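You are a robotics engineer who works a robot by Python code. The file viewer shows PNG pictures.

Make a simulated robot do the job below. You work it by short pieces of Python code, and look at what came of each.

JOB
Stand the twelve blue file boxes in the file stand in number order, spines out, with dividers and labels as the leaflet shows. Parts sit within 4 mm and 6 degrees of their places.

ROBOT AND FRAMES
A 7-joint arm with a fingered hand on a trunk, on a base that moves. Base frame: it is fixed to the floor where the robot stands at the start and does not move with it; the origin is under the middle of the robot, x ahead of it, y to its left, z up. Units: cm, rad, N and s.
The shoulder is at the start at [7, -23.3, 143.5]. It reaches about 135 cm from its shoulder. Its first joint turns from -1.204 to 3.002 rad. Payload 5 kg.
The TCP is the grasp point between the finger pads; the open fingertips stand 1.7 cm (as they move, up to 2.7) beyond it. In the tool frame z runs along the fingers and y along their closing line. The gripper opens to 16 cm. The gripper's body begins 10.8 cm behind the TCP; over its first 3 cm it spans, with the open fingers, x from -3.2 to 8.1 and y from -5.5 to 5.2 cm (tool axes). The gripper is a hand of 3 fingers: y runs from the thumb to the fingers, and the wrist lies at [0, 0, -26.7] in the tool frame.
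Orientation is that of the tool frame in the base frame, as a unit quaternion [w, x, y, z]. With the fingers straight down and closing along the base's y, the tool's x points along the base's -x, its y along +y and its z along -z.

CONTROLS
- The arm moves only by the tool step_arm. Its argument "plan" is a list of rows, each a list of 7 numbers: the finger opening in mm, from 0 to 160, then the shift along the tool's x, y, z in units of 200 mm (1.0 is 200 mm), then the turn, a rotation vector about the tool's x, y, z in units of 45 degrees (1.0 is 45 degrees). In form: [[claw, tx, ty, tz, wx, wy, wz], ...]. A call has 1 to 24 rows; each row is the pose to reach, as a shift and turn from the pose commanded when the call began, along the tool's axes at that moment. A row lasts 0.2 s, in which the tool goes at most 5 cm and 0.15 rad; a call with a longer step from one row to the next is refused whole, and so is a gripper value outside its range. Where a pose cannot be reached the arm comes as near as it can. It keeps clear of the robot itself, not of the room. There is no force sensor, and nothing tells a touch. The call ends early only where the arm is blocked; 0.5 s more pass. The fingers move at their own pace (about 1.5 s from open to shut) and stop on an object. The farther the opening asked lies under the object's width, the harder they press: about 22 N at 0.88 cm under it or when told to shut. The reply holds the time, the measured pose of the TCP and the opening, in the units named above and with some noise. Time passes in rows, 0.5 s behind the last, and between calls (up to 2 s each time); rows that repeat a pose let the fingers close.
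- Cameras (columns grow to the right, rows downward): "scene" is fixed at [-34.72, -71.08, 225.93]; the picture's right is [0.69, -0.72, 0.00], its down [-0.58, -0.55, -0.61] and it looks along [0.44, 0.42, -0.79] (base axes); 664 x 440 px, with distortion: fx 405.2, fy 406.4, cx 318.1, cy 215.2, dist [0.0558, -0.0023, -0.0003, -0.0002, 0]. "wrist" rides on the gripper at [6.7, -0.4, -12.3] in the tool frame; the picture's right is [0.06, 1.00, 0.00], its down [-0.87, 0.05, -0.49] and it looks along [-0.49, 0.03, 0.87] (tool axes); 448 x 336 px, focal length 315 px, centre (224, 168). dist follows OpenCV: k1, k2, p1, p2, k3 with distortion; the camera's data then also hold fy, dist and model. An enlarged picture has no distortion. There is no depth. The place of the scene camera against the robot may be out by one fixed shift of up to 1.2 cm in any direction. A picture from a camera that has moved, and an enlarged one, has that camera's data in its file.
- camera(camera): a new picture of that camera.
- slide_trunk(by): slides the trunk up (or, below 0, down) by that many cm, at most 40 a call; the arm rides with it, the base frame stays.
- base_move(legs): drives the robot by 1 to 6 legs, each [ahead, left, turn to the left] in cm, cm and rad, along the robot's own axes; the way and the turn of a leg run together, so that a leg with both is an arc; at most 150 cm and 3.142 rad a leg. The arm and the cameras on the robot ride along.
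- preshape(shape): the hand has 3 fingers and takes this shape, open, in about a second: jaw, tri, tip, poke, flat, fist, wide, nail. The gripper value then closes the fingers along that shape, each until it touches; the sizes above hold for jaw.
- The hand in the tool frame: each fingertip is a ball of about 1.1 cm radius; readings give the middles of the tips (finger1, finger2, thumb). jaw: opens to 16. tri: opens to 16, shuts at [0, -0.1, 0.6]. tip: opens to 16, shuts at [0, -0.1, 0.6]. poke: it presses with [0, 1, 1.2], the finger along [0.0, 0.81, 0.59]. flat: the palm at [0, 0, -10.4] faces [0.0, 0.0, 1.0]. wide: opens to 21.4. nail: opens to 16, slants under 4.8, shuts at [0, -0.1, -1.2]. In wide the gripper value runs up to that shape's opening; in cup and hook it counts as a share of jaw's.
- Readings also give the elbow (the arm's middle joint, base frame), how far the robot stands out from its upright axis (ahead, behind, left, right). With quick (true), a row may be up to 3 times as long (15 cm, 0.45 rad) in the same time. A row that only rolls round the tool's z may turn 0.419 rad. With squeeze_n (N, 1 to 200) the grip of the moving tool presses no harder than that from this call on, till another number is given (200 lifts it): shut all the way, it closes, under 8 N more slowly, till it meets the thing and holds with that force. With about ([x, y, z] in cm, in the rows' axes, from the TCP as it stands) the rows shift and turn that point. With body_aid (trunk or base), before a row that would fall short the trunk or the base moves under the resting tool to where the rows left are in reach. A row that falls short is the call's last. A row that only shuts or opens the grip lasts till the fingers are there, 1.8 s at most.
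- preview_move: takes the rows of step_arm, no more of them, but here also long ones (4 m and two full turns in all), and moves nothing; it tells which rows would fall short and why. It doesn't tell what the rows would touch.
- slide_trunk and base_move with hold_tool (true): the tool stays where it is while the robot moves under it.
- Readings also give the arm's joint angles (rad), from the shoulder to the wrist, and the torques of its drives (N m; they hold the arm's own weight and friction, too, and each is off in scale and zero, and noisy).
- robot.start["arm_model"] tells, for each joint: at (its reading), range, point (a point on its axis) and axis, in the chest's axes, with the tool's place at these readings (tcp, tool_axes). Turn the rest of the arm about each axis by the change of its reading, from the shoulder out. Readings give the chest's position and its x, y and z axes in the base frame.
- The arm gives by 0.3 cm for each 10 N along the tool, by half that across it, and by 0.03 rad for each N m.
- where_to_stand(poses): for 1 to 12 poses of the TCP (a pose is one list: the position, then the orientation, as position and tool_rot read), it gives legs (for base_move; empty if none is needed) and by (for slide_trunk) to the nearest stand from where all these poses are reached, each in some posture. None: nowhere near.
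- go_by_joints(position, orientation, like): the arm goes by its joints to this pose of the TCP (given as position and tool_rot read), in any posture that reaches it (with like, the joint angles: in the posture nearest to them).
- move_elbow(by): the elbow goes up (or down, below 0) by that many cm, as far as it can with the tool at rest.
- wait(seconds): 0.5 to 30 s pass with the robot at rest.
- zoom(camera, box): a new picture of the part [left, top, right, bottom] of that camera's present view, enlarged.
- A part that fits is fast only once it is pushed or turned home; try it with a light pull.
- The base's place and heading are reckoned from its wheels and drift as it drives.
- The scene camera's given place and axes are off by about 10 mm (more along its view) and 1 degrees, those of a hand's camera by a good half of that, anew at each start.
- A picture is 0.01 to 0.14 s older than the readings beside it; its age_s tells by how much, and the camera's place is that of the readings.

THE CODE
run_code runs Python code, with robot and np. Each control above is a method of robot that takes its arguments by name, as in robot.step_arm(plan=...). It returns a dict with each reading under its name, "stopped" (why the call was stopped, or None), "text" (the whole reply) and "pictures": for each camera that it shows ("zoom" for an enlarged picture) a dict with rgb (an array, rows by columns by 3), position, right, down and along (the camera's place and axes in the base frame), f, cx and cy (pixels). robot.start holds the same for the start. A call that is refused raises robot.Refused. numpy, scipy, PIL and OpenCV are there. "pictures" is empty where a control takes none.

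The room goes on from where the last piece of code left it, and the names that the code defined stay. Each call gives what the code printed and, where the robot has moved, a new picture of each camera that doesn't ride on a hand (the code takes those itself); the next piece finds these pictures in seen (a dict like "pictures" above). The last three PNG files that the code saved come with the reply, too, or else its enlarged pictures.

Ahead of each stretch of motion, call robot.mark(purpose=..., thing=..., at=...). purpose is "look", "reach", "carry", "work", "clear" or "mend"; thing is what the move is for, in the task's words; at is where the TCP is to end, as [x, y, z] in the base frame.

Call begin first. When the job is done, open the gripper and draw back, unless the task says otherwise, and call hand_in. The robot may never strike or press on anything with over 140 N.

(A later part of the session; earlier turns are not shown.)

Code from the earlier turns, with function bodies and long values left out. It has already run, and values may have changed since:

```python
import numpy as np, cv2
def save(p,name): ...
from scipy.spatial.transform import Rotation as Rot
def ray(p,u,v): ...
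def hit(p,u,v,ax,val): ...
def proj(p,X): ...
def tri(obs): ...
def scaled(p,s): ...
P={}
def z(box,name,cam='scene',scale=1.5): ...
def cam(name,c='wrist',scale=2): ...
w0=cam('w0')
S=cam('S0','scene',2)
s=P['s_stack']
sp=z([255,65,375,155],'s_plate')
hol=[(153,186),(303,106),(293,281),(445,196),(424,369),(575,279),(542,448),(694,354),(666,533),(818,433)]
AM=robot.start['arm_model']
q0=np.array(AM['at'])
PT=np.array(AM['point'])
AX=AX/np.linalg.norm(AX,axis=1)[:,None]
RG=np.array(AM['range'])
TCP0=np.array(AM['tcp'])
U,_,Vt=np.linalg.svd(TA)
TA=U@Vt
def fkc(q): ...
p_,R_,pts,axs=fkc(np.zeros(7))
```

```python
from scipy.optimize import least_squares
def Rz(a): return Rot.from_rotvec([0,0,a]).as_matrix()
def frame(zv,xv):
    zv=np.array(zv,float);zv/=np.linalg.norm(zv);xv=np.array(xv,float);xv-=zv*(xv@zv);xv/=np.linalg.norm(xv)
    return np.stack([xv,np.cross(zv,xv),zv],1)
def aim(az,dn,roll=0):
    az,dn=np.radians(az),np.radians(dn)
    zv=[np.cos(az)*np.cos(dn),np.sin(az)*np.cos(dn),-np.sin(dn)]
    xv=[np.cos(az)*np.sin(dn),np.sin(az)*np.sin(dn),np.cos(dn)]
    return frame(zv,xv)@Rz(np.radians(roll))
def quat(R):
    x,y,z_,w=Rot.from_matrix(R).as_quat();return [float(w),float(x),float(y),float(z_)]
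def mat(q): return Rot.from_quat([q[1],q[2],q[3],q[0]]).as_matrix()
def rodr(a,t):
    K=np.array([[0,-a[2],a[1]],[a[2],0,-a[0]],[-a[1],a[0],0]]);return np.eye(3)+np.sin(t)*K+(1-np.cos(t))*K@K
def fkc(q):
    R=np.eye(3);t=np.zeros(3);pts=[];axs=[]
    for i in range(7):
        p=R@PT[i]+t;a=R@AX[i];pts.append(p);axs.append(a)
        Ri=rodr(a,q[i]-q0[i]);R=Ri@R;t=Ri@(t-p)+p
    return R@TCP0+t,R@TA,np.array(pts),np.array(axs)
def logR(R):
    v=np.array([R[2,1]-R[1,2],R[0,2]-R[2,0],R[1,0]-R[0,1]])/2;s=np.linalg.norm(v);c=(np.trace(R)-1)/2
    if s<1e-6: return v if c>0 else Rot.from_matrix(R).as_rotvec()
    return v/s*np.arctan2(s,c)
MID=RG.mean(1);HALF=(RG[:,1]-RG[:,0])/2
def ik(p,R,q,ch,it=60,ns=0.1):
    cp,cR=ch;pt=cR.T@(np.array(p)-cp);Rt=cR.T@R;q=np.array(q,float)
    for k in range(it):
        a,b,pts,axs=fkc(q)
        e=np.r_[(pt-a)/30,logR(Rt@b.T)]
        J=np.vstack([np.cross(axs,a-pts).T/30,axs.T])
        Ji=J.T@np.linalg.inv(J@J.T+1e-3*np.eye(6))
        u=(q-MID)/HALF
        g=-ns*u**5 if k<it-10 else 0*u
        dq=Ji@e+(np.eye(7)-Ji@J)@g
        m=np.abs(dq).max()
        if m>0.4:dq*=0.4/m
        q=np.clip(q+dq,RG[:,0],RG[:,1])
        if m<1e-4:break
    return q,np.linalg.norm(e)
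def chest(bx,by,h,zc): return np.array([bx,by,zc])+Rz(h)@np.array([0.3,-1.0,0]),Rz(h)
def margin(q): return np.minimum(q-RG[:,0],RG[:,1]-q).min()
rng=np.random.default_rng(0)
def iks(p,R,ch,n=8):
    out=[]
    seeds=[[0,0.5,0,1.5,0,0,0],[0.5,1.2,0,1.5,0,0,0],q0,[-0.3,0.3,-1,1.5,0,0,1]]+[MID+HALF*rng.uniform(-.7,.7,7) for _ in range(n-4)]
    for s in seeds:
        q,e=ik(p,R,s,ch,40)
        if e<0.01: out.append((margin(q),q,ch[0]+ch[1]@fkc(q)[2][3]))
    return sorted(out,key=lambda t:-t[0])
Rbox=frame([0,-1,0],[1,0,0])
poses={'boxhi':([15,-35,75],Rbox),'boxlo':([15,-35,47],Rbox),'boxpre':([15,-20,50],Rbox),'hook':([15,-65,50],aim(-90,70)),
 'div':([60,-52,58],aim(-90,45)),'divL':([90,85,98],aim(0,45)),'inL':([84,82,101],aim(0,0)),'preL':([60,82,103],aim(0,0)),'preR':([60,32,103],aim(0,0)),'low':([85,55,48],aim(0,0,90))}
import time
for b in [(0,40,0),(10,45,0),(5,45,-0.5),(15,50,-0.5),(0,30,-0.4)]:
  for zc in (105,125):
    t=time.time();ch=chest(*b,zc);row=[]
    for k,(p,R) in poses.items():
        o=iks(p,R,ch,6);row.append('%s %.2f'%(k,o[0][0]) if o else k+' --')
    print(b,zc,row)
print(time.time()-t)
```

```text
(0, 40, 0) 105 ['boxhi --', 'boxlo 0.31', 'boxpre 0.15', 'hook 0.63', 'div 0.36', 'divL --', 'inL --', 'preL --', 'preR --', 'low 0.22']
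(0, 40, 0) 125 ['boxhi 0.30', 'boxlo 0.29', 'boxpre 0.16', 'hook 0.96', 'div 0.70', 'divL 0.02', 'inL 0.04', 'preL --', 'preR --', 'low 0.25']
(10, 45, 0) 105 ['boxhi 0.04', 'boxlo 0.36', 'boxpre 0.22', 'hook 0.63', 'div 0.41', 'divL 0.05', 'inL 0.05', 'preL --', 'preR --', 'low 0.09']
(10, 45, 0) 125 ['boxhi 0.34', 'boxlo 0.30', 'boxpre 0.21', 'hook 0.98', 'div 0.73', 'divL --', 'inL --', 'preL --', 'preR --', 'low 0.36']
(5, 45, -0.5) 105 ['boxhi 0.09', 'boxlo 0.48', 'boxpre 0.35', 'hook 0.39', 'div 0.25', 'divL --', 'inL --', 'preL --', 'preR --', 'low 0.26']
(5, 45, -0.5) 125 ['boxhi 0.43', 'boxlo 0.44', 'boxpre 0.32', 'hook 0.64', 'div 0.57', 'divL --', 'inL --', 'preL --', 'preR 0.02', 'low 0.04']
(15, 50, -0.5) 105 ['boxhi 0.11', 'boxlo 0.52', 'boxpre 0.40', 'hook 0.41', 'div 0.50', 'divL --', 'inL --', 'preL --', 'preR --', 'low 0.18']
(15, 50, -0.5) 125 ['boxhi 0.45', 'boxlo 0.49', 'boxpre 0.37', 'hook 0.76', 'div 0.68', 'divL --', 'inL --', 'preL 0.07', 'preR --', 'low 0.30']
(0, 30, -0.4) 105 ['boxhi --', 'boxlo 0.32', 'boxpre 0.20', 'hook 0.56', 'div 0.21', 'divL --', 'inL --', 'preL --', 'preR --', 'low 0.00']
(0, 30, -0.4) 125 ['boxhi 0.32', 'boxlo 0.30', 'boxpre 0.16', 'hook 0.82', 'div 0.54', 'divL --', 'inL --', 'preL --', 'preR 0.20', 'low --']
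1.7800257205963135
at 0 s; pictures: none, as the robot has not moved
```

```python
t=time.time()
poses['divL']=([90,85,98],aim(0,35))
for b in [(0,50,0),(0,40,0.4),(0,50,0.4),(-10,45,0.4),(0,35,0.8),(-10,40,0.8),(10,50,0.4),(-10,35,1.2),(0,40,1.2)]:
  for zc in (110,135):
    ch=chest(*b,zc);row=[]
    for k,(p,R) in poses.items():
        o=iks(p,R,ch,6);row.append('%s %.2f'%(k,o[0][0]) if o else k+' --')
    print(b,zc,' '.join(row))
print(time.time()-t)
r=robot.where_to_stand(poses=[list(map(float,p))+quat(R) for p,R in poses.values()]);print(r['text'])
```

```text
(0, 50, 0) 110 boxhi 0.21 boxlo 0.36 boxpre 0.25 hook 0.78 div 0.58 divL 0.18 inL 0.07 preL -- preR -- low 0.29
(0, 50, 0) 135 boxhi 0.39 boxlo 0.42 boxpre 0.24 hook 0.76 div 0.86 divL 0.27 inL 0.08 preL 0.04 preR 0.03 low 0.14
(0, 40, 0.4) 110 boxhi 0.10 boxlo 0.17 boxpre 0.00 hook 0.66 div 0.66 divL 0.25 inL 0.04 preL -- preR -- low 0.18
(0, 40, 0.4) 135 boxhi 0.15 boxlo 0.24 boxpre 0.10 hook 0.66 div 0.76 divL 0.33 inL 0.13 preL 0.01 preR -- low 0.28
(0, 50, 0.4) 110 boxhi 0.22 boxlo 0.30 boxpre 0.10 hook 0.57 div 0.75 divL 0.12 inL 0.10 preL -- preR -- low 0.22
(0, 50, 0.4) 135 boxhi 0.29 boxlo 0.37 boxpre 0.19 hook 0.50 div 0.88 divL 0.34 inL 0.23 preL 0.10 preR -- low 0.33
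(-10, 45, 0.4) 110 boxhi 0.21 boxlo 0.28 boxpre 0.09 hook 0.75 div 0.58 divL 0.29 inL 0.26 preL -- preR -- low 0.32
(-10, 45, 0.4) 135 boxhi 0.27 boxlo 0.36 boxpre 0.19 hook 0.73 div 0.84 divL 0.49 inL 0.22 preL 0.10 preR 0.05 low 0.22
(0, 35, 0.8) 110 boxhi -- boxlo 0.00 boxpre -- hook 0.26 div 0.68 divL 0.02 inL 0.17 preL -- preR -- low 0.12
(0, 35, 0.8) 135 boxhi 0.00 boxlo 0.14 boxpre 0.00 hook 0.44 div 0.94 divL 0.20 inL 0.26 preL 0.04 preR -- low 0.31
(-10, 40, 0.8) 110 boxhi 0.12 boxlo 0.05 boxpre -- hook 0.48 div 0.73 divL 0.15 inL 0.27 preL 0.02 preR -- low 0.19
(-10, 40, 0.8) 135 boxhi 0.05 boxlo 0.27 boxpre 0.06 hook 0.46 div 0.96 divL 0.21 inL 0.35 preL 0.15 preR -- low 0.41
(10, 50, 0.4) 110 boxhi 0.16 boxlo 0.25 boxpre 0.06 hook 0.43 div 0.69 divL -- inL 0.01 preL -- preR -- low 0.09
(10, 50, 0.4) 135 boxhi 0.23 boxlo 0.32 boxpre 0.19 hook 0.37 div 0.99 divL -- inL 0.18 preL 0.08 preR -- low 0.29
(-10, 35, 1.2) 110 boxhi 0.10 boxlo 0.22 boxpre 0.11 hook 0.22 div 0.85 divL 0.21 inL 0.38 preL 0.13 preR -- low 0.19
(-10, 35, 1.2) 135 boxhi 0.21 boxlo 0.28 boxpre 0.18 hook 0.10 div 0.63 divL 0.36 inL 0.41 preL 0.20 preR -- low 0.41
(0, 40, 1.2) 110 boxhi 0.17 boxlo 0.26 boxpre 0.16 hook -- div 0.49 divL 0.08 inL 0.30 preL 0.05 preR -- low 0.18
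(0, 40, 1.2) 135 boxhi 0.25 boxlo 0.32 boxpre 0.21 hook -- div 0.56 divL 0.20 inL 0.37 preL 0.13 preR -- low 0.21
20.384735584259033
legs: [[-15.0, 45.0, 0.0]]
by: -50.0
at 0 s; pictures: scene
```

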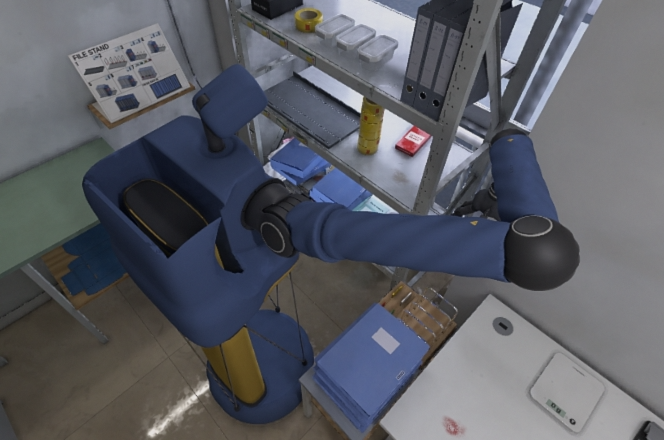

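```python
for h in (150,155): print(h,[hit(S,u,v,2,h)[:2].round(0).tolist() for u,v in [(168,365),(335,515),(370,232),(290,280),(440,435),(430,305),(520,350)]])
print([hit(S,u,v,0,x).round(0).tolist() for u,v,x in [(420,692,-22),(595,520,8),(480,805,-10),(527,790,-5),(490,655,-5)]])
def segd(a,b,f,n=8): return min(f(a+(b-a)*t) for t in np.linspace(0,1,n))
def boxd(p,lo,hi):
    d=np.maximum(np.array(lo)-p,p-np.array(hi));return np.linalg.norm(np.maximum(d,0))+min(d.max(),0)
def selfclear(q):
    a,b,pts,_=fkc(q)
    f=lambda p:min(boxd(p,[-24,-13,-28],[14,15,10]),boxd(p,[-12,-9,-140],[10,11,0]))
    return min(segd(pts[1]*0.6+pts[3]*0.4,pts[3],f)-6.5,segd(pts[3],pts[4],f)-6,segd(pts[4],a,f)-7)
def best(p,R,b,zs=(95,115,135,152),n=6):
    out=[]
    for zc in zs:
        for m,q,e in iks(p,R,chest(*b,zc),n):
            out.append((min(m,selfclear(q)/30),zc,q,e))
    return sorted(out,key=lambda t:-t[0])
t=time.time()
ps={k:poses[k] for k in ('boxhi','boxpre','div','divL','inL','preL','preR')}
for b in [(-15,47,0),(-15,47,0.3),(-15,47,0.6),(-25,47,0.3),(-25,47,0.6),(-22,40,0.9),(-5,50,0.3)]:
    row=[]
    for k,(p,R) in ps.items():
        o=best(p,R,b,n=4);row.append('%s %.2f@%d'%(k,o[0][0],o[0][1]) if o else k+' --')
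    print(b,' '.join(row))
print(time.time()-t)
```

```text
150 [[-25.0, 18.0], [-24.0, -15.0], [7.0, 21.0], [-7.0, 21.0], [-9.0, -15.0], [3.0, 3.0], [6.0, -11.0]]
155 [[-26.0, 12.0], [-24.0, -19.0], [4.0, 15.0], [-9.0, 15.0], [-11.0, -19.0], [1.0, -2.0], [4.0, -15.0]]
[[-22.0, 5.0, 54.0], [8.0, -21.0, 118.0], [-10.0, 94.0, -349.0], [-5.0, 15.0, -104.0], [-5.0, 4.0, 44.0]]
(-15, 47, 0) boxhi 0.19@152 boxpre 0.21@152 div 0.53@115 divL -- inL 0.07@95 preL 0.02@95 preR 0.25@152
(-15, 47, 0.3) boxhi 0.17@152 boxpre 0.20@152 div 0.53@135 divL 0.31@95 inL 0.16@95 preL -0.15@115 preR 0.33@152
(-15, 47, 0.6) boxhi 0.14@152 boxpre 0.24@152 div 0.78@115 divL 0.32@115 inL 0.19@95 preL -0.08@152 preR 0.36@152
(-25, 47, 0.3) boxhi 0.22@152 boxpre 0.24@152 div 0.55@115 divL 0.21@95 inL 0.22@95 preL -0.04@115 preR 0.33@152
(-25, 47, 0.6) boxhi 0.19@152 boxpre 0.28@152 div 0.60@115 divL 0.41@115 inL 0.27@95 preL 0.04@95 preR 0.40@152
(-22, 40, 0.9) boxhi 0.13@152 boxpre 0.25@152 div 0.79@115 divL 0.42@135 inL 0.30@95 preL 0.09@95 preR 0.32@152
(-5, 50, 0.3) boxhi 0.18@152 boxpre 0.19@152 div 0.79@135 divL 0.06@135 inL 0.03@95 preL -0.22@135 preR 0.31@152
12.282052040100098
at 0 s; pictures: none, as the robot has not moved
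```

```python
ST=dict(robot.start)
def upd(r,show=True):
    for k,v in r.items():
        if k not in('pictures','text'): ST[k]=v
    if show or r.get('stopped'):
        print('t',ST['time_s'],'pos',ST['position'],'open',ST['opening'],'elbow',ST['elbow'],'q',np.array(ST['joint angles']),'stop',r.get('stopped'))
    return r
def leg_to(x,y,h):
    bx,by,bh=ST['robot x, y, heading'];th=h-bh
    d=(Rz(-bh)@np.array([x-bx,y-by,0]))[:2]
    if abs(th)>1e-4:
        V=np.array([[np.sin(th),-(1-np.cos(th))],[1-np.cos(th),np.sin(th)]])/th;d=np.linalg.solve(V,d)
    return [float(d[0]),float(d[1]),float(th)]
L=leg_to(-15,44,0.5);print(L)
robot.mark(purpose='reach',thing='working place between the dividers and the file stand',at=[61,20,122])
r=upd(robot.base_move(legs=[L]));print(r['text'])
w1=cam('w1')
```

```text
[-3.784934877891969, 46.6878383165195, 0.5]
t 3.2 pos [61.22, 17.37, 122.56] open 15.99 elbow [32.89, -13.39, 171.01] q [-0.2   2.1   0.12  2.09 -1.22  0.39  0.67] stop None
time_s: 3.2
position: [61.22, 17.37, 122.56]
tool_rot: [-0.001, -0.236, 0.972, 0.001]
opening: 15.99
shape: jaw
fingertips: [[1.53, 9.03, 0.56], [-1.53, 9.01, 0.63], [0.03, -9.18, 0.47]]
joint angles: [-0.202, 2.096, 0.124, 2.087, -1.215, 0.386, 0.674]
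joint torques: [22.24, 34.94, 14.76, -6.97, -0.13, -0.13, -0.21]
elbow: [32.89, -13.39, 171.01]
trunk travel left (down, up): [-82.5, 11.5]
robot x, y, heading: [-14.55, 42.95, 0.479]
stands out: [61.7, 28.0, 28.0, 82.6]
chest position: [-13.9, 42.43, 143.46]
chest axes: [[0.8889, 0.4581, -0.0025], [-0.4581, 0.8889, 0.005], [0.0045, -0.0033, 1.0]]
at 3 s; pictures: scene, w1.png
```

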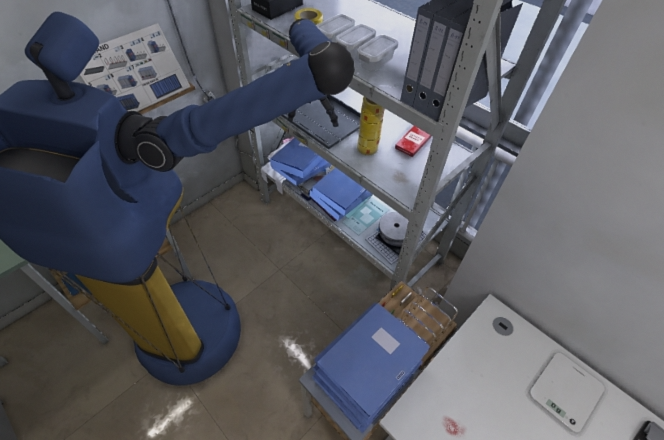

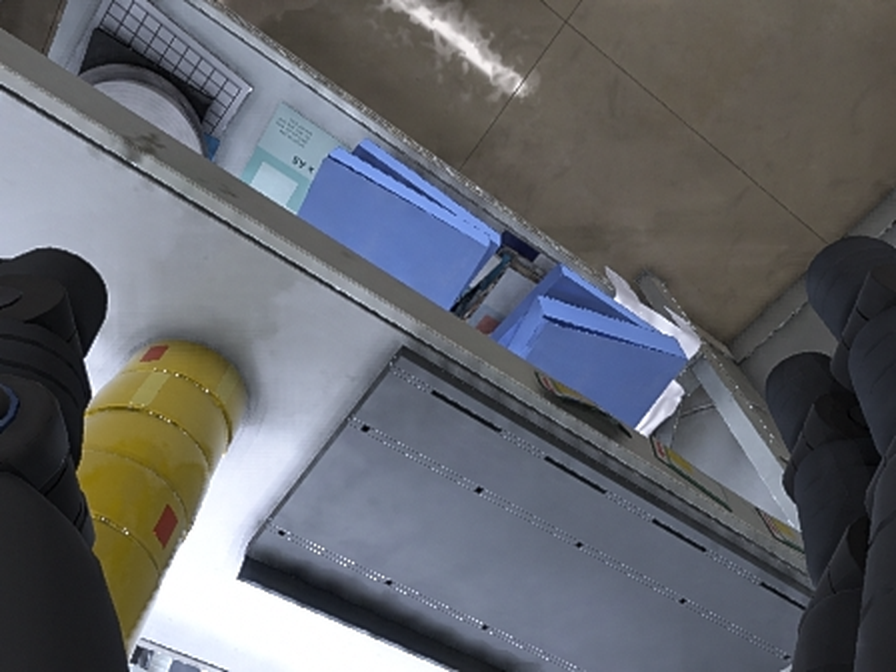

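```python
z([250,125,385,235],'s_low')
z([140,50,360,220],'w1_low','wrist')
z([110,160,410,336],'w1_plate','wrist')
wh=[(365,428),(281,533),(479,490),(388,582),(579,545),(484,627),(682,601)]
sh=[(666,533),(818,433),(542,448),(694,354),(424,369),(575,279),(293,281)]
for a,b in zip(wh,sh): print(tri([(w1,*a),(sp,*b)]))
```

```text
(array([82.04, 24.25, 94.16]), [3.12, 3.12])
(array([90.68, 20.92, 99.43]), [2.59, 2.59])
(array([83.18, 35.89, 93.6 ]), [3.34, 3.34])
(array([ 83.83,  26.49, 106.49]), [2.37, 2.37])
(array([130.01,  94.71,  37.73]), [3.13, 3.13])
(array([ 62.99,  18.52, 126.72]), [1.45, 1.45])
(array([116.64, 100.79,  55.51]), [3.04, 3.04])
at 3 s; pictures: s_low.png, w1_low.png, w1_plate.png
```

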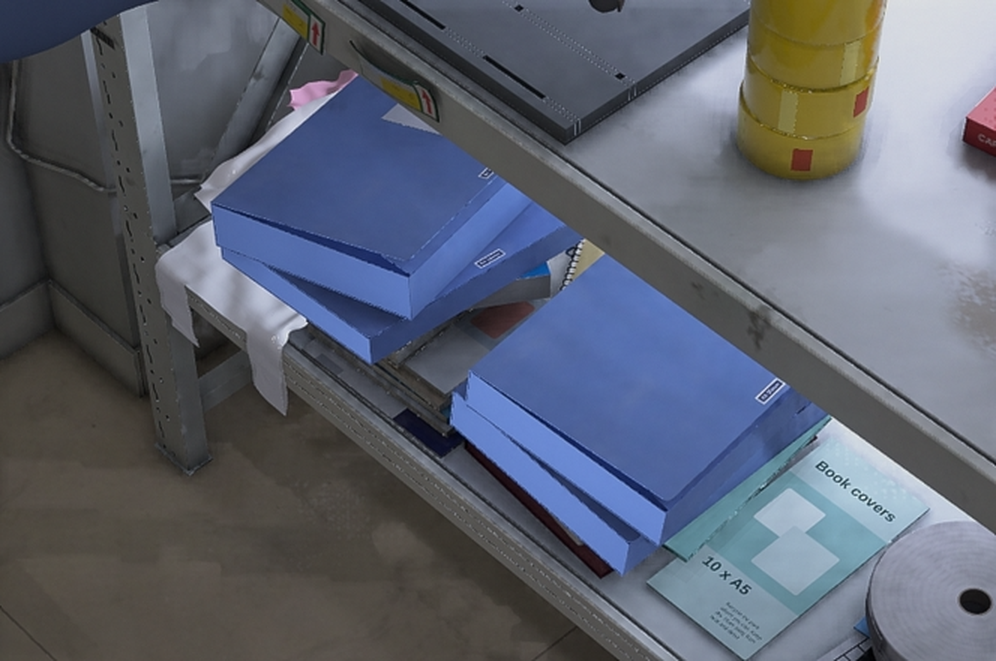

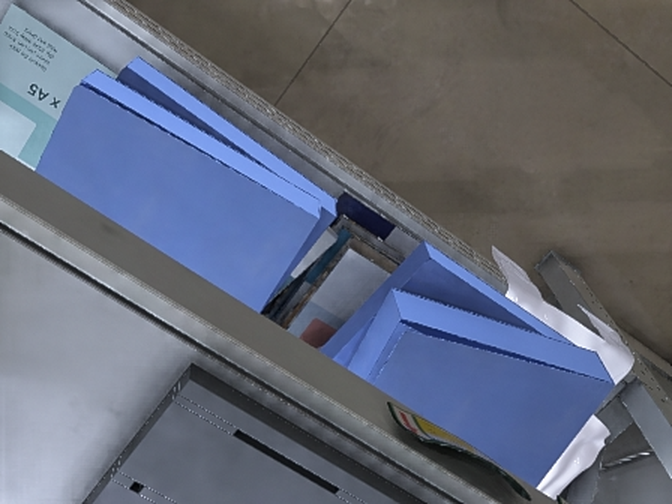

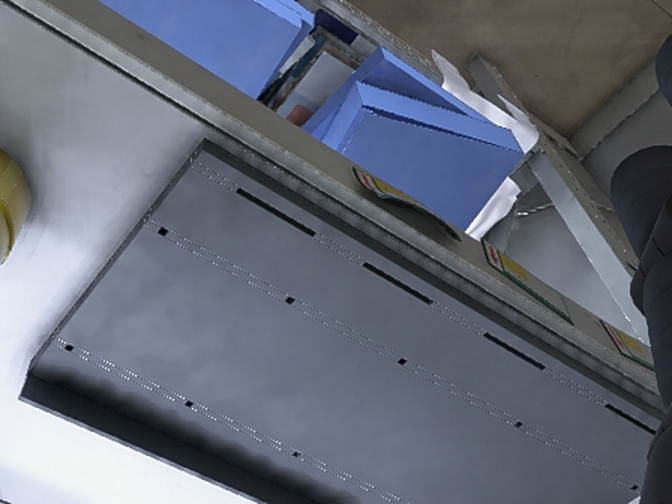

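```python
from scipy.spatial.transform import Slerp
from scipy.interpolate import CubicSpline, PchipInterpolator
def meas(): return np.array(ST['position'],float),mat(ST['tool_rot'])
CMD=list(meas());GRIP=[160.0]
def chnow(dz=0):
    A=np.array(ST['chest axes']).T;U,_,Vt=np.linalg.svd(A);return np.array(ST['chest position'])+[0,0,dz],U@Vt
def path(wps,v=4.0,w=0.125,start=None,blend=6.0,acc=2.0):
    """poses at 0.2 s spacing through waypoints (p,R[,grip]); corners rounded"""
    p0,R0=start if start is not None else CMD
    Ps=[np.array(p0,float)];Rs=[R0];Gs=[GRIP[0]]
    for wp in wps:
        Ps.append(np.array(wp[0],float));Rs.append(wp[1] if wp[1] is not None else Rs[-1]);Gs.append(wp[2] if len(wp)>2 else Gs[-1])
    s=[0]
    for i in range(1,len(Ps)):
        s.append(s[-1]+max(np.linalg.norm(Ps[i]-Ps[i-1])/v,np.linalg.norm(logR(Rs[i-1].T@Rs[i]))/w,1e-3))
    s=np.array(s);Ps=np.array(Ps);sl=Slerp(s,Rot.from_matrix(np.array(Rs)))
    T=s[-1];ta=min(acc,np.sqrt(T*acc)) if acc>0 else 0
    vm=ta/acc if acc>0 else 1;Tt=T/vm+ta;n=max(int(np.ceil(Tt)),1)
    out=[]
    for k in range(1,n+1):
        t=Tt*k/n
        if t<ta:u=vm*t*t/(2*ta)
        elif t>Tt-ta:u=T-vm*(Tt-t)**2/(2*ta)
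        else:u=vm*(t-ta/2)
        u=min(max(u,0),T);h=min(blend/v,u,T-u)
        us=np.clip(u+np.linspace(-h,h,5),0,T)
        p=np.mean([[np.interp(x,s,Ps[:,j]) for j in range(3)] for x in us],0)
        out.append((p,sl(us).mean().as_matrix(),float(np.interp(u,s,Gs))))
    out[-1]=(Ps[-1],Rs[-1],float(Gs[-1]))
    return out
def rows(ps,base=None):
    p0,R0=base if base is not None else CMD
    return [[float(g)]+[float(x) for x in R0.T@(p-p0)/20]+[float(x) for x in Rot.from_matrix(R0.T@R).as_rotvec()/(np.pi/4)] for p,R,g in ps]
def run(ps,show=True,**kw):
    n=int(np.ceil(len(ps)/24));m=int(np.ceil(len(ps)/n))
    for i in range(0,len(ps),m):
        c=ps[i:i+m];r=robot.step_arm(plan=rows(c),**kw);upd(r,False);GRIP[0]=c[-1][2]
        p,R=meas();dp=p-c[-1][0];dr=logR(R@c[-1][1].T)
        if r.get('stopped') or np.linalg.norm(dp)>2.5:
            print('STOP',r.get('stopped'),'off',dp,dr);print(r['text']);CMD[:]=[p,R];return False
        CMD[:]=[c[-1][0],c[-1][1]]
    if show: print('t',ST['time_s'],'pos',p,'err',dp,np.degrees(dr),'open',ST['opening'],'elbow',ST['elbow'],'q',np.array(ST['joint angles']))
    return True
def go(wps,show=True,sq=None,**kw):
    return run(path(wps,**kw),show,**({'squeeze_n':sq} if sq else {}))
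def prev(wps):
    ps=[(np.array(w[0],float),w[1],GRIP[0]) for w in wps]
    r=robot.preview_move(plan=rows(ps));return r
def trunk(by,hold=False):
    p0,R0=meas();r=upd(robot.slide_trunk(by=float(by),hold_tool=hold) if hold else robot.slide_trunk(by=float(by)));p1,R1=meas()
    CMD[:]=[CMD[0]+p1-p0,R1@R0.T@CMD[1]];return r
r=prev([([45,5,115],aim(-100,55)),([35,0,100],aim(-90,20)),([52,-25,82],aim(-90,40)),([60,-52,58],aim(-90,45))]);print({k:v for k,v in r.items() if k!='pictures'})
for zc in (143,125,112):
    for p,R in [([35,0,100],aim(-90,20)),([60,-52,58],aim(-90,45)),([90,85,98],aim(0,35)),([90,30,98],aim(0,35))]:
        o=iks(p,R,chnow(zc-143.5),6)
        print(zc,p,[(round(m,2),q.round(1).tolist(),e.round(0).tolist()) for m,q,e in o[:2]])
```

```text
{'stopped': None, 'text': 'would fall short: row 2, 3, 4 (row 2: joint 1, 2 at its end (1 is at the shoulder); short by 5.4 cm and 0.175 rad; another posture of the arm reaches the last pose; with body_aid the robot looks for a place from which the rows are in reach)\nfingertips at the last pose, as now bent (base frame): [[51.0, -53.7, 58.8], [51.0, -51.6, 56.7], [69.2, -52.6, 57.9]]', 'would fall short': 'row 2, 3, 4 (row 2: joint 1, 2 at its end (1 is at the shoulder); short by 5.4 cm and 0.175 rad; another posture of the arm reaches the last pose; with body_aid the robot looks for a place from which the rows are in reach)', 'fingertips at the last pose, as now bent (base frame)': [[51.0, -53.7, 58.8], [51.0, -51.6, 56.7], [69.2, -52.6, 57.9]]}
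143 [35, 0, 100] []
143 [60, -52, 58] [(np.float64(0.49), [0.0, 1.0, -0.3, 0.5, -0.4, -0.7, -2.3], [27.0, -13.0, 111.0]), (np.float64(0.43), [0.1, 1.0, -0.6, 0.5, -0.6, -0.6, -2.0], [30.0, -13.0, 112.0])]
143 [90, 85, 98] [(np.float64(0.64), [1.3, 0.3, -1.4, 1.1, -0.8, -1.2, -2.3], [54.0, 39.0, 126.0]), (np.float64(0.61), [1.3, 0.3, -1.5, 1.1, -0.9, -1.1, -2.3], [54.0, 40.0, 127.0])]
143 [90, 30, 98] [(np.float64(0.7), [0.2, 0.4, 0.1, 1.8, -0.1, -1.1, 2.1], [25.0, 9.0, 94.0]), (np.float64(0.41), [0.3, 0.0, 0.4, 1.8, 0.3, -1.1, 1.3], [22.0, 33.0, 91.0])]
125 [35, 0, 100] []
125 [60, -52, 58] [(np.float64(0.64), [0.4, 1.5, -1.4, 1.0, -0.8, -0.4, -1.4], [32.0, -21.0, 116.0]), (np.float64(0.62), [0.2, 1.4, -1.1, 1.0, -0.8, -0.5, -1.4], [31.0, -22.0, 115.0])]
125 [90, 85, 98] [(np.float64(0.21), [1.0, -0.0, -0.7, 1.2, 1.3, -1.3, 1.3], [42.0, 51.0, 95.0]), (np.float64(0.18), [0.9, -0.1, -0.5, 1.2, 1.3, -1.2, 1.2], [40.0, 54.0, 94.0])]
125 [90, 30, 98] [(np.float64(0.55), [0.5, 0.3, 0.2, 1.9, 0.7, -1.5, 1.1], [33.0, 25.0, 78.0]), (np.float64(0.55), [0.4, 0.3, 0.4, 1.9, -0.7, -1.5, 2.4], [34.0, 20.0, 79.0])]
112 [35, 0, 100] []
112 [60, -52, 58] [(np.float64(0.62), [1.2, 0.6, 1.9, 1.3, 0.6, -0.1, 0.3], [54.0, 14.0, 94.0]), (np.float64(0.59), [-0.4, 1.7, -0.6, 1.3, -0.9, -0.4, -1.2], [32.0, -22.0, 116.0])]
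112 [90, 85, 98] [(np.float64(0.37), [1.2, 0.2, -0.9, 1.3, 0.7, -1.6, 1.9], [52.0, 43.0, 91.0]), (np.float64(0.03), [1.1, -0.3, -0.1, 1.1, 1.4, -0.9, 0.7], [36.0, 64.0, 90.0])]
112 [90, 30, 98] [(np.float64(0.32), [-0.6, 2.2, 0.3, 1.9, -0.7, -0.5, -1.9], [42.0, -3.0, 141.0]), (np.float64(0.31), [0.6, 0.5, 0.0, 2.0, 0.7, -1.7, 1.3], [42.0, 17.0, 73.0])]
at 3 s; pictures: scene
```

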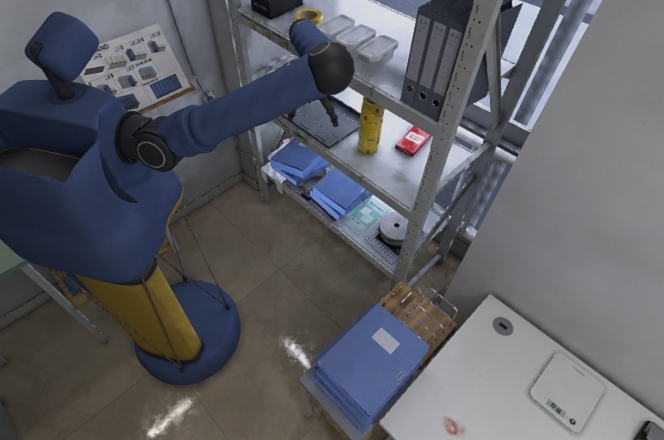

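```python
def jac(q):
    a,b,pts,axs=fkc(q);return np.vstack([np.cross(axs,a-pts).T/30,axs.T])
def sweep(p,R,q,ch,step=0.25):
    out=[q]
    for sg in (1,-1):
        x=q.copy();n0=None
        for k in range(25):
            n=np.linalg.svd(jac(x))[2][-1]
            n=n*sg*np.sign(n[np.abs(n).argmax()]) if n0 is None else n*np.sign(n@n0)
            n0=n;y=x+step*n
            if margin(y)<0:break
            x,e=ik(p,R,y,ch,8,0)
            if e>0.01:break
            out.append(x) if sg>0 else out.insert(0,x)
    return out
def showfam(p,R,ch,skip=3):
    seenq=[]
    for m,q,e in iks(p,R,ch,10):
        if any(np.abs(q-x).max()<0.35 for x in seenq):continue
        f=sweep(p,R,q,ch);seenq+=f
        print(' family')
        for x in f[::skip]: print('   ',x.round(1),'m %.2f sc %.0f'%(margin(x),selfclear(x)),(ch[0]+ch[1]@fkc(x)[2][3]).round(0))
for zc in (130,):
  for p,R in [([42,-15,80],aim(-85,25)),([60,-52,58],aim(-90,40)),([90,85,98],aim(0,40)),([90,30,98],aim(0,40))]:
    print(zc,p);showfam(p,R,chnow(zc-143.5))
```

```text
130 [42, -15, 80]
 family
    [ 0.6 -0.4  1.4  2.2  0.7 -0.3  0.8] m 0.01 sc -1 [20. 55. 85.]
    [ 0.2 -0.3  1.   2.2  1.2 -0.4  0.9] m 0.15 sc -2 [ 9. 41. 76.]
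 family
    [ 1.5  0.   2.5  2.2 -0.4 -0.3  0.5] m 0.06 sc 12 [ 53.  49. 121.]
    [ 1.2 -0.3  2.1  2.2  0.  -0.2  0.7] m 0.13 sc 7 [ 41.  59. 107.]
    [ 0.8 -0.4  1.7  2.2  0.5 -0.3  0.8] m 0.01 sc 2 [28. 59. 92.]
130 [60, -52, 58]
 family
    [1.1 0.7 2.5 1.  0.  0.1 0.1] m 0.08 sc 19 [ 51.   8. 108.]
    [0.9 0.6 2.1 1.  0.4 0.  0.6] m 0.47 sc 17 [47. 12. 99.]
    [ 0.6  0.5  1.7  1.   0.6 -0.2  1. ] m 0.82 sc 15 [40. 12. 90.]
    [ 0.3  0.5  1.3  0.9  0.8 -0.5  1.5] m 0.67 sc 15 [31.  7. 85.]
    [ 0.1  0.6  0.9  0.9  0.8 -0.8  2. ] m 0.69 sc 16 [23. -0. 84.]
    [-0.1  0.7  0.6  1.   0.5 -1.1  2.5] m 0.50 sc 18 [16. -8. 87.]
 family
    [ 1.   1.3 -2.4  0.9 -0.7 -0.3 -1. ] m 0.15 sc 24 [ 40. -14. 118.]
    [ 0.7  1.3 -1.8  0.9 -0.8 -0.4 -1.2] m 0.68 sc 24 [ 36. -17. 116.]
    [ 0.3  1.3 -1.2  0.9 -0.8 -0.6 -1.4] m 0.66 sc 25 [ 33. -19. 115.]
    [-0.1  1.3 -0.6  0.9 -0.8 -0.7 -1.6] m 0.66 sc 24 [ 28. -21. 112.]
    [-0.3  1.2 -0.1  0.9 -0.7 -0.9 -2. ] m 0.76 sc 24 [ 23. -22. 107.]
    [-0.4  1.   0.3  1.  -0.4 -1.1 -2.5] m 0.54 sc 22 [ 17. -20. 100.]
130 [90, 85, 98]
 family
    [ 0.9 -0.3 -0.1  1.1  1.2 -0.9  0.9] m 0.08 sc 4 [33. 62. 99.]
    [ 0.9 -0.1 -0.6  1.1  1.2 -1.2  1.3] m 0.26 sc 7 [40. 52. 99.]
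    [ 1.   0.1 -0.8  1.2  0.8 -1.4  1.8] m 0.49 sc 9 [ 45.  45. 100.]
    [ 1.   0.2 -0.8  1.3  0.3 -1.5  2.4] m 0.51 sc 10 [ 48.  41. 100.]
    [ 1.   0.2 -0.8  1.3 -0.2 -1.5  2.9] m 0.14 sc 11 [ 49.  39. 102.]
 family
    [ 1.1  0.2 -0.8  1.2 -0.8 -1.5 -2.9] m 0.15 sc 12 [ 51.  40. 106.]
    [ 1.2  0.2 -1.1  1.1 -1.2 -1.3 -2.3] m 0.28 sc 13 [ 54.  41. 114.]
    [ 1.5  0.2 -1.5  1.1 -1.2 -0.9 -2. ] m 0.22 sc 13 [ 56.  42. 125.]
    [ 1.7  0.2 -2.   1.1 -1.1 -0.5 -1.7] m 0.34 sc 13 [ 54.  46. 137.]
    [ 1.9 -0.  -2.5  1.2 -0.9 -0.2 -1.4] m 0.03 sc 10 [ 49.  53. 146.]
130 [90, 30, 98]
 family
    [ 0.5  0.4  0.4  1.8 -1.2 -1.4  2.9] m 0.12 sc 12 [36. 18. 85.]
    [ 0.4  0.3  0.4  1.9 -0.7 -1.5  2.3] m 0.53 sc 10 [32. 21. 83.]
    [ 0.4  0.3  0.3  1.9 -0.2 -1.5  1.8] m 0.52 sc 10 [31. 22. 82.]
    [ 0.4  0.2  0.2  1.9  0.4 -1.5  1.4] m 0.52 sc 9 [31. 24. 82.]
    [ 0.5  0.2  0.2  1.9  0.9 -1.5  0.9] m 0.52 sc 9 [33. 26. 83.]
    [ 0.6  0.1  0.3  1.8  1.4 -1.4  0.3] m 0.10 sc 7 [35. 34. 85.]
    [ 0.8 -0.2  0.6  1.8  1.3 -1.1 -0.1] m 0.15 sc 5 [36. 51. 93.]
    [ 1.1 -0.4  1.1  1.8  1.1 -0.9 -0.4] m 0.01 sc 6 [ 37.  64. 108.]
 family
    [ 2.2  1.1 -2.5  1.9 -0.7 -0.7 -2.1] m 0.03 sc 22 [ 48.  -5. 144.]
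    [ 1.8  1.2 -2.   1.9 -0.9 -0.8 -2.2] m 0.60 sc 24 [ 46.  -9. 133.]
    [ 1.3  1.2 -1.4  1.9 -1.  -0.8 -2.3] m 0.49 sc 24 [ 45. -11. 125.]
    [ 0.9  1.2 -0.8  1.8 -1.1 -0.9 -2.4] m 0.37 sc 23 [ 44. -10. 116.]
    [ 0.6  1.  -0.3  1.8 -1.3 -1.1 -2.6] m 0.21 sc 21 [ 42.  -5. 104.]
    [ 0.5  0.6  0.2  1.8 -1.4 -1.3 -3. ] m 0.01 sc 16 [38.  9. 90.]
 family
    [-0.8  2.5 -0.   1.9 -0.3 -0.5 -1.7] m 0.02 sc 17 [ 49.  14. 160.]
    [-0.9  2.2  0.4  1.9 -0.6 -0.6 -2. ] m 0.24 sc 21 [ 48.  -2. 148.]
at 3 s; pictures: none, as the robot has not moved
```

```python
wp=[([55,-2,105],aim(-120,65)),([52,-22,88],aim(-100,48)),([55,-38,73],aim(-90,42)),([60,-52,58],aim(-90,40))]
print(prev(wp)['text'])
print(prev(wp[:2])['text'])
print(prev([([55,-2,105],aim(-120,65)),([50,-15,92],aim(-105,45))])['text'])
```

```text
would fall short: row 3, 4 (row 3: joint 1 at its end (1 is at the shoulder); short by 12.7 cm and 0.122 rad; another posture of the arm reaches the last pose; with body_aid the robot looks for a place from which the rows are in reach)
fingertips at the last pose, as now bent (base frame): [[51.0, -53.6, 58.9], [51.0, -51.7, 56.6], [69.2, -52.6, 57.9]]
every row is in reach
fingertips at the last pose, as now bent (base frame): [[42.8, -22.1, 88.7], [43.2, -19.9, 86.7], [61.0, -24.1, 87.8]]
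every row is in reach
fingertips at the last pose, as now bent (base frame): [[40.9, -14.2, 92.7], [41.4, -12.2, 90.6], [58.7, -17.9, 91.8]]
at 3 s; pictures: scene
```

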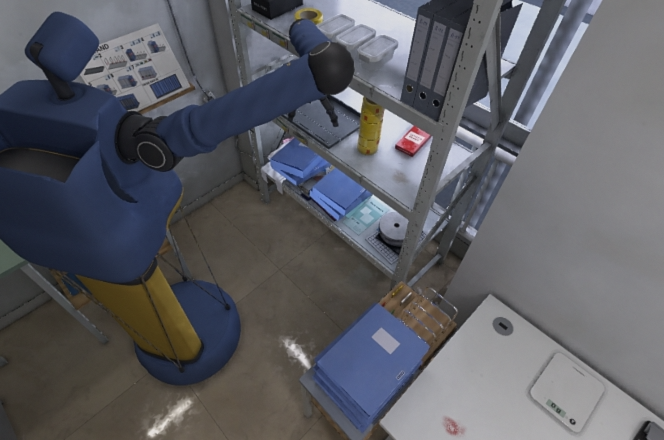

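```python
ch=chnow()
tp,tR=[52,-18,88],aim(-100,42)
showfam(tp,tR,ch,2)
showfam([55,-52,58],aim(-90,40),ch,2)
```

```text
family
    [ 1.7  0.3  2.5  1.9 -0.2  0.   0.2] m 0.06 sc 16 [ 58.  32. 148.]
    [1.5 0.1 2.3 1.9 0.1 0.  0.4] m 0.28 sc 14 [ 56.  42. 139.]
    [ 1.3 -0.   2.   1.9  0.4 -0.   0.5] m 0.40 sc 11 [ 52.  48. 128.]
    [ 1.1 -0.1  1.8  1.9  0.7 -0.1  0.7] m 0.31 sc 9 [ 46.  49. 117.]
    [ 0.9 -0.1  1.5  1.8  1.  -0.2  0.8] m 0.30 sc 7 [ 39.  47. 107.]
    [ 0.6 -0.1  1.2  1.8  1.3 -0.3  0.9] m 0.16 sc 5 [32. 41. 98.]
 family
    [-1.1  2.1 -0.   1.8 -1.2 -0.2 -0.2] m 0.00 sc 22 [ 50.  -4. 152.]
 family
    [-0.2  0.8  0.2  0.7  0.  -0.9 -2.9] m 0.15 sc 20 [ 17. -13. 105.]
    [-0.2  0.9 -0.   0.7 -0.2 -0.9 -2.5] m 0.52 sc 21 [ 19. -16. 109.]
    [-0.2  1.  -0.3  0.7 -0.4 -0.8 -2.1] m 0.66 sc 22 [ 23. -16. 112.]
    [-0.   1.1 -0.6  0.7 -0.5 -0.7 -1.9] m 0.62 sc 22 [ 26. -16. 114.]
    [ 0.1  1.1 -1.   0.6 -0.6 -0.6 -1.6] m 0.60 sc 22 [ 30. -15. 116.]
    [ 0.3  1.1 -1.4  0.6 -0.7 -0.5 -1.4] m 0.59 sc 22 [ 33. -14. 116.]
    [ 0.5  1.1 -1.8  0.6 -0.7 -0.3 -1.2] m 0.59 sc 22 [ 35. -12. 117.]
    [ 0.6  1.1 -2.2  0.6 -0.6 -0.2 -0.9] m 0.38 sc 22 [ 38.  -9. 117.]
 family
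    [0.7 0.6 2.4 0.7 0.1 0.2 0.5] m 0.13 sc 17 [ 41.   6. 108.]
    [0.6 0.6 2.1 0.7 0.3 0.1 0.8] m 0.42 sc 16 [ 39.   8. 104.]
    [ 0.5  0.5  1.8  0.7  0.5 -0.   1.2] m 0.64 sc 16 [ 35.   7. 101.]
    [ 0.4  0.5  1.5  0.6  0.6 -0.2  1.5] m 0.60 sc 15 [31.  6. 99.]
    [ 0.2  0.5  1.2  0.6  0.7 -0.4  1.8] m 0.59 sc 15 [27.  4. 98.]
    [ 0.1  0.5  0.9  0.6  0.6 -0.6  2.1] m 0.60 sc 16 [23.  1. 98.]
    [-0.   0.6  0.7  0.7  0.5 -0.7  2.5] m 0.52 sc 16 [20. -3. 98.]
    [-0.1  0.7  0.5  0.7  0.4 -0.9  2.8] m 0.16 sc 18 [ 17.  -7. 100.]
at 3 s; pictures: none, as the robot has not moved
```

```python
ROOM={'upper':([76,-30,123],[128,92,200]),'mid':([76,-30,77],[128,92,86]),'low':([76,-30,0],[128,92,32]),'postR':([75,-32,0],[82,-22,200]),'postL':([75,82,0],[82,92,200]),
 'stool':([-5,-67,0],[67,-30,46]),'stack':([-3,-65,0],[34,-37,80]),'desk':([-8,-200,0],[78,-67,73]),'wall':([77,-200,0],[100,-50,250]),'green':([-100,76,0],[10,140,74]),'ledge':([0,100,80],[62,140,135]),'tape':([85,8,84],[96,20,115])}
def armpts(q,ch):
    a,R,pts,_=fkc(q);W=lambda p:ch[0]+ch[1]@p
    L=[(W(pts[1]+(pts[3]-pts[1])*t),7.0) for t in np.linspace(0.3,1,6)]+[(W(pts[3]+(pts[4]-pts[3])*t),6.0) for t in np.linspace(0.15,1,7)]+[(W(pts[5]),5.5)]
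    L+=[(W(a+R@np.array(o)),r) for o,r in [([0,0,-19],5.5),([1,0,-13],6),([6.7,0,-13],2.5),([0,0,-5],4),([0,0,0],2)]]
    return L
def clear(q,ch,skip=(),upto=None):
    return min((boxd(p,*b)-r,k,i) for i,(p,r) in enumerate(armpts(q,ch)[:upto]) for k,b in ROOM.items() if k not in skip)
def jpath(qa,qb,ch,n=9):
    for t in np.linspace(0,1,n):
        q=np.array(qa)+(np.array(qb)-np.array(qa))*t;a,R,pts,_=fkc(q);c=clear(q,ch)
        print('%.2f'%t,(ch[0]+ch[1]@a).round(0),(ch[1]@R)[:,2].round(1),'elb',(ch[0]+ch[1]@pts[3]).round(0),'clr %.0f %s %d'%c,'self %.0f'%selfclear(q))
for tp,tR,s in [([52,-18,88],aim(-100,42),[1.1,-0.1,1.8,1.9,0.7,-0.1,0.7]),([48,-22,80],aim(-95,35),[0.8,0.0,1.7,1.7,0.7,-0.1,0.9])]:
    qb,e=ik(tp,tR,s,ch,30,0);print(qb,e);jpath(ST['joint angles'],qb,ch)
```

```text
[ 1.1  -0.09  1.79  1.87  0.72 -0.07  0.65] 1.5661516698032081e-06
0.00 [ 61.  18. 123.] [ 0. -0. -1.] elb [ 33. -13. 171.] clr 10 upper 14 self 22
0.12 [ 69.  32. 138.] [ 0.3  0.6 -0.8] elb [ 31. -21. 159.] clr 5 upper 17 self 25
0.25 [ 70.  35. 164.] [ 0.5  0.9 -0.2] elb [ 31. -23. 145.] clr 4 upper 18 self 25
0.38 [ 64.  20. 187.] [0.4 0.8 0.5] elb [ 33. -20. 131.] clr 10 upper 18 self 25
0.50 [ 53.  -6. 196.] [0.2 0.3 0.9] elb [ 37. -12. 120.] clr 19 upper 15 self 23
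0.62 [ 44. -33. 183.] [-0.1 -0.4  0.9] elb [ 42.   1. 112.] clr 24 postR 12 self 19
0.75 [ 42. -48. 153.] [-0.2 -0.8  0.5] elb [ 46.  16. 109.] clr 21 postR 12 self 15
0.88 [ 46. -43. 117.] [-0.2 -1.  -0.1] elb [ 48.  33. 111.] clr 17 upper 12 self 12
1.00 [ 52. -18.  88.] [-0.1 -0.7 -0.7] elb [ 46.  49. 117.] clr 16 upper 12 self 9
[ 0.79 -0.14  1.7   1.79  0.68 -0.17  0.88] 9.626685703983957e-05
0.00 [ 61.  18. 123.] [ 0. -0. -1.] elb [ 33. -13. 171.] clr 10 upper 14 self 22
0.12 [ 69.  32. 135.] [ 0.3  0.5 -0.8] elb [ 31. -21. 158.] clr 4 upper 17 self 25
0.25 [ 73.  34. 157.] [ 0.5  0.8 -0.2] elb [ 31. -23. 144.] clr 1 upper 18 self 25
0.38 [ 72.  22. 178.] [0.5 0.8 0.4] elb [ 32. -20. 129.] clr 2 upper 18 self 25
0.50 [ 66.  -3. 187.] [0.4 0.3 0.9] elb [ 34. -13. 117.] clr 8 upper 18 self 22
0.62 [ 59. -30. 176.] [ 0.2 -0.3  0.9] elb [ 36.  -1. 107.] clr 13 postR 17 self 19
0.75 [ 54. -46. 148.] [ 0.1 -0.8  0.6] elb [ 38.  14. 101.] clr 17 postR 15 self 14
0.88 [ 51. -44. 112.] [ 0. -1. -0.] elb [ 38.  31. 100.] clr 18 postR 15 self 9
1.00 [ 48. -22.  80.] [-0.1 -0.8 -0.6] elb [ 36.  47. 104.] clr 19 stack 18 self 5
at 3 s; pictures: none, as the robot has not moved
```

```python
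def trajopt(qa,qb,ch,N=8,wq=1.0,wp=1/12,wr=0.8,skip=(),clr=12,init=None):
    qa=np.array(qa,float);qb=np.array(qb,float)
    x0=np.linspace(qa,qb,N+2)[1:-1] if init is None else init
    def res(x):
        Q=np.vstack([qa,x.reshape(N,7),qb]);F=[fkc(q) for q in Q];r=[(wq*np.diff(Q,axis=0)).ravel()]
        r.append((wp*np.diff([f[0] for f in F],axis=0)).ravel())
        r.append(wr*np.concatenate([logR(F[i][1].T@F[i+1][1]) for i in range(N+1)]))
        r.append([0.15*max(0,9-selfclear(q)) for q in Q[1:-1]])
        return np.concatenate(r)
    lo=np.tile(RG[:,0]+0.12,N);hi=np.tile(RG[:,1]-0.12,N)
    o=least_squares(res,np.clip(x0.ravel(),lo+1e-3,hi-1e-3),bounds=(lo,hi),max_nfev=25)
    return np.vstack([qa,o.x.reshape(N,7),qb]),o.cost
def showQ(Q,ch):
    for q in Q:
        a,R,pts,_=fkc(q);c=clear(q,ch);R=ch[1]@R
        print(q.round(1),(ch[0]+ch[1]@a).round(0),'z',R[:,2].round(1),'x',R[:,0].round(1),'elb',(ch[0]+ch[1]@pts[3]).round(0),'clr %.0f %s %d'%c,'self %.0f'%selfclear(q))
t=time.time()
qb,e=ik([52,-25,78],aim(-92,40),[0.6,0.1,1.4,1.5,0.8,-0.3,1.2],ch,30,0);print(qb,e)
Q,c=trajopt(ST['joint angles'],qb,ch,N=7);print(c,time.time()-t);showQ(Q,ch)
```

```text
[ 0.56 -0.05  1.41  1.67  0.95 -0.38  1.  ] 8.986275716690381e-07
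4.99881302566583 17.91095757484436
[-0.2  2.1  0.1  2.1 -1.2  0.4  0.7] [ 61.  18. 123.] z [ 0. -0. -1.] x [-0.9 -0.5 -0. ] elb [ 33. -13. 171.] clr 10 upper 14 self 22
[-0.4  1.8  0.3  2.  -1.3  0.2  0.8] [ 64.  16. 114.] z [ 0.   0.1 -1. ] x [-1.  -0.2 -0. ] elb [ 34. -20. 154.] clr 6 upper 14 self 25
[-0.6  1.3  0.7  1.9 -1.3  0.   0.9] [ 66.  11. 107.] z [ 0.2  0.4 -0.9] x [-1.   0.3 -0.1] elb [ 23. -25. 132.] clr 8 upper 15 self 25
[-0.7  0.9  0.9  2.  -1.  -0.1  1. ] [ 66.   5. 102.] z [ 0.6  0.5 -0.7] x [-0.7  0.7 -0.1] elb [  6. -24. 118.] clr 16 upper 15 self 21
[-0.7  0.6  0.8  2.  -0.6 -0.2  1. ] [65. -2. 97.] z [ 0.9  0.3 -0.4] x [-0.3  1.   0.1] elb [ -8. -17. 108.] clr 13 mid 18 self 16
[-0.6  0.3  0.7  2.  -0.1 -0.4  1.1] [63. -9. 92.] z [ 0.9 -0.1 -0.3] x [0.2 0.9 0.4] elb [-14.  -6. 100.] clr 12 mid 18 self 11
[-0.5  0.2  0.7  1.9  0.3 -0.5  1.1] [ 61. -16.  87.] z [ 0.8 -0.5 -0.3] x [0.5 0.5 0.6] elb [-12.   4.  93.] clr 13 mid 18 self 8
[-0.1  0.   0.8  1.8  0.8 -0.6  1.1] [ 58. -23.  83.] z [ 0.5 -0.8 -0.4] x [ 0.5 -0.1  0.8] elb [ 1. 19. 88.] clr 15 postR 18 self 5
[ 0.6 -0.   1.4  1.7  1.  -0.4  1. ] [ 52. -25.  78.] z [-0.  -0.8 -0.6] x [-0.  -0.6  0.8] elb [30. 38. 96.] clr 18 postR 15 self 5
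at 3 s; pictures: none, as the robot has not moved
```

```python
def pose_of(q,ch):
    a,R,_,_=fkc(q);return ch[0]+ch[1]@a,ch[1]@R
V1=np.array([-0.8,0.75,0.8,2.05,-0.75,-0.25,1.1])
V3,e=ik([54,-32,74],aim(-85,38),[0.1,0.2,1.1,1.4,0.9,-0.5,1.4],ch,30,0);print(V3,e)
jpath(ST['joint angles'],V1,ch,7);print();jpath(V1,V3,ch,7);print();jpath(ST['joint angles'],V3,ch,7)
```

```text
[ 0.2   0.11  1.09  1.5   0.99 -0.63  1.35] 6.37956877878439e-07
0.00 [ 61.  18. 123.] [ 0. -0. -1.] elb [ 33. -13. 171.] clr 10 upper 14 self 22
0.17 [ 62.  23. 116.] [ 0.   0.2 -1. ] elb [ 34. -18. 159.] clr 9 upper 14 self 24
0.33 [ 64.  26. 111.] [ 0.1  0.4 -0.9] elb [ 33. -22. 147.] clr 9 upper 15 self 25
0.50 [ 65.  27. 108.] [ 0.2  0.6 -0.8] elb [ 28. -24. 136.] clr 9 upper 14 self 25
0.67 [ 66.  23. 104.] [ 0.4  0.6 -0.7] elb [ 20. -25. 127.] clr 12 upper 14 self 24
0.83 [ 66.  15. 100.] [ 0.5  0.5 -0.6] elb [  9. -25. 119.] clr 15 mid 18 self 22
1.00 [63.  4. 95.] [ 0.7  0.4 -0.6] elb [ -3. -22. 114.] clr 14 mid 18 self 19

0.00 [63.  4. 95.] [ 0.7  0.4 -0.6] elb [ -3. -22. 114.] clr 14 mid 18 self 19
0.17 [ 73.  -7. 104.] [ 0.9  0.1 -0.3] elb [ -2. -17. 107.] clr 12 postR 17 self 17
0.33 [ 76. -21. 110.] [ 1.  -0.2 -0.1] elb [ -0. -11. 101.] clr -1 postR 18 self 16
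0.50 [ 73. -34. 109.] [ 0.8 -0.5 -0. ] elb [ 3. -4. 95.] clr 1 postR 18 self 14
0.67 [ 66. -42. 101.] [ 0.6 -0.8 -0.1] elb [ 7.  5. 91.] clr 9 postR 17 self 11
0.83 [ 59. -41.  88.] [ 0.3 -0.9 -0.3] elb [13. 14. 89.] clr 14 postR 15 self 9
1.00 [ 54. -32.  74.] [ 0.1 -0.8 -0.6] elb [18. 23. 89.] clr 16 postR 15 self 7

0.00 [ 61.  18. 123.] [ 0. -0. -1.] elb [ 33. -13. 171.] clr 10 upper 14 self 22
0.17 [ 75.  31. 132.] [ 0.4  0.6 -0.7] elb [ 32. -21. 155.] clr -1 upper 17 self 25
0.33 [ 87.  27. 151.] [ 0.7  0.7 -0.1] elb [ 31. -23. 137.] clr -13 upper 18 self 25
0.50 [ 91.   4. 161.] [0.8 0.3 0.5] elb [ 28. -19. 120.] clr -17 upper 18 self 23
0.67 [ 87. -27. 149.] [ 0.8 -0.4  0.5] elb [ 26.  -9. 105.] clr -9 upper 17 self 19
0.83 [ 74. -43. 114.] [ 0.5 -0.9  0. ] elb [22.  6. 95.] clr 1 postR 15 self 14
1.00 [ 54. -32.  74.] [ 0.1 -0.8 -0.6] elb [18. 23. 89.] clr 16 postR 15 self 7
at 3 s; pictures: none, as the robot has not moved
```

```python
def gj(p,R,like):
    r=upd(robot.go_by_joints(position=[float(x) for x in p],orientation=quat(R),like=[float(x) for x in like]));CMD[:]=[np.array(p,float),R];return r
V1=np.array([-0.88,0.72,0.8,2.08,-0.68,-0.3,1.1])
jpath(ST['joint angles'],V1,ch,5)
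p,R=pose_of(V1,ch)
robot.mark(purpose='reach',thing='first divider',at=[55,-52,58])
gj(p,R,V1)
w2=cam('w2')
print(prev([([58,-15,86],aim(-45,30)),([54,-32,74],aim(-85,38)),([55,-52,58],aim(-90,40))])['text'])
```

```text
0.00 [ 61.  18. 123.] [ 0. -0. -1.] elb [ 33. -13. 171.] clr 10 upper 14 self 22
0.25 [ 62.  25. 113.] [ 0.1  0.3 -0.9] elb [ 34. -20. 153.] clr 9 upper 14 self 25
0.50 [ 64.  27. 106.] [ 0.2  0.6 -0.8] elb [ 27. -24. 135.] clr 11 upper 14 self 25
0.75 [ 65.  19. 100.] [ 0.5  0.6 -0.7] elb [ 13. -26. 122.] clr 16 mid 18 self 23
1.00 [60.  1. 93.] [ 0.7  0.3 -0.6] elb [ -6. -23. 116.] clr 15 mid 18 self 19
t 10.6 pos [59.92, 1.45, 92.98] open 15.99 elbow [-6.4, -22.4, 114.92] q [-0.87  0.7   0.81  2.09 -0.7  -0.31  1.09] stop None
every row is in reach
fingertips at the last pose, as now bent (base frame): [[46.0, -53.4, 58.8], [46.0, -51.5, 56.5], [64.2, -52.4, 57.7]]
at 11 s; pictures: scene, w2.png
```

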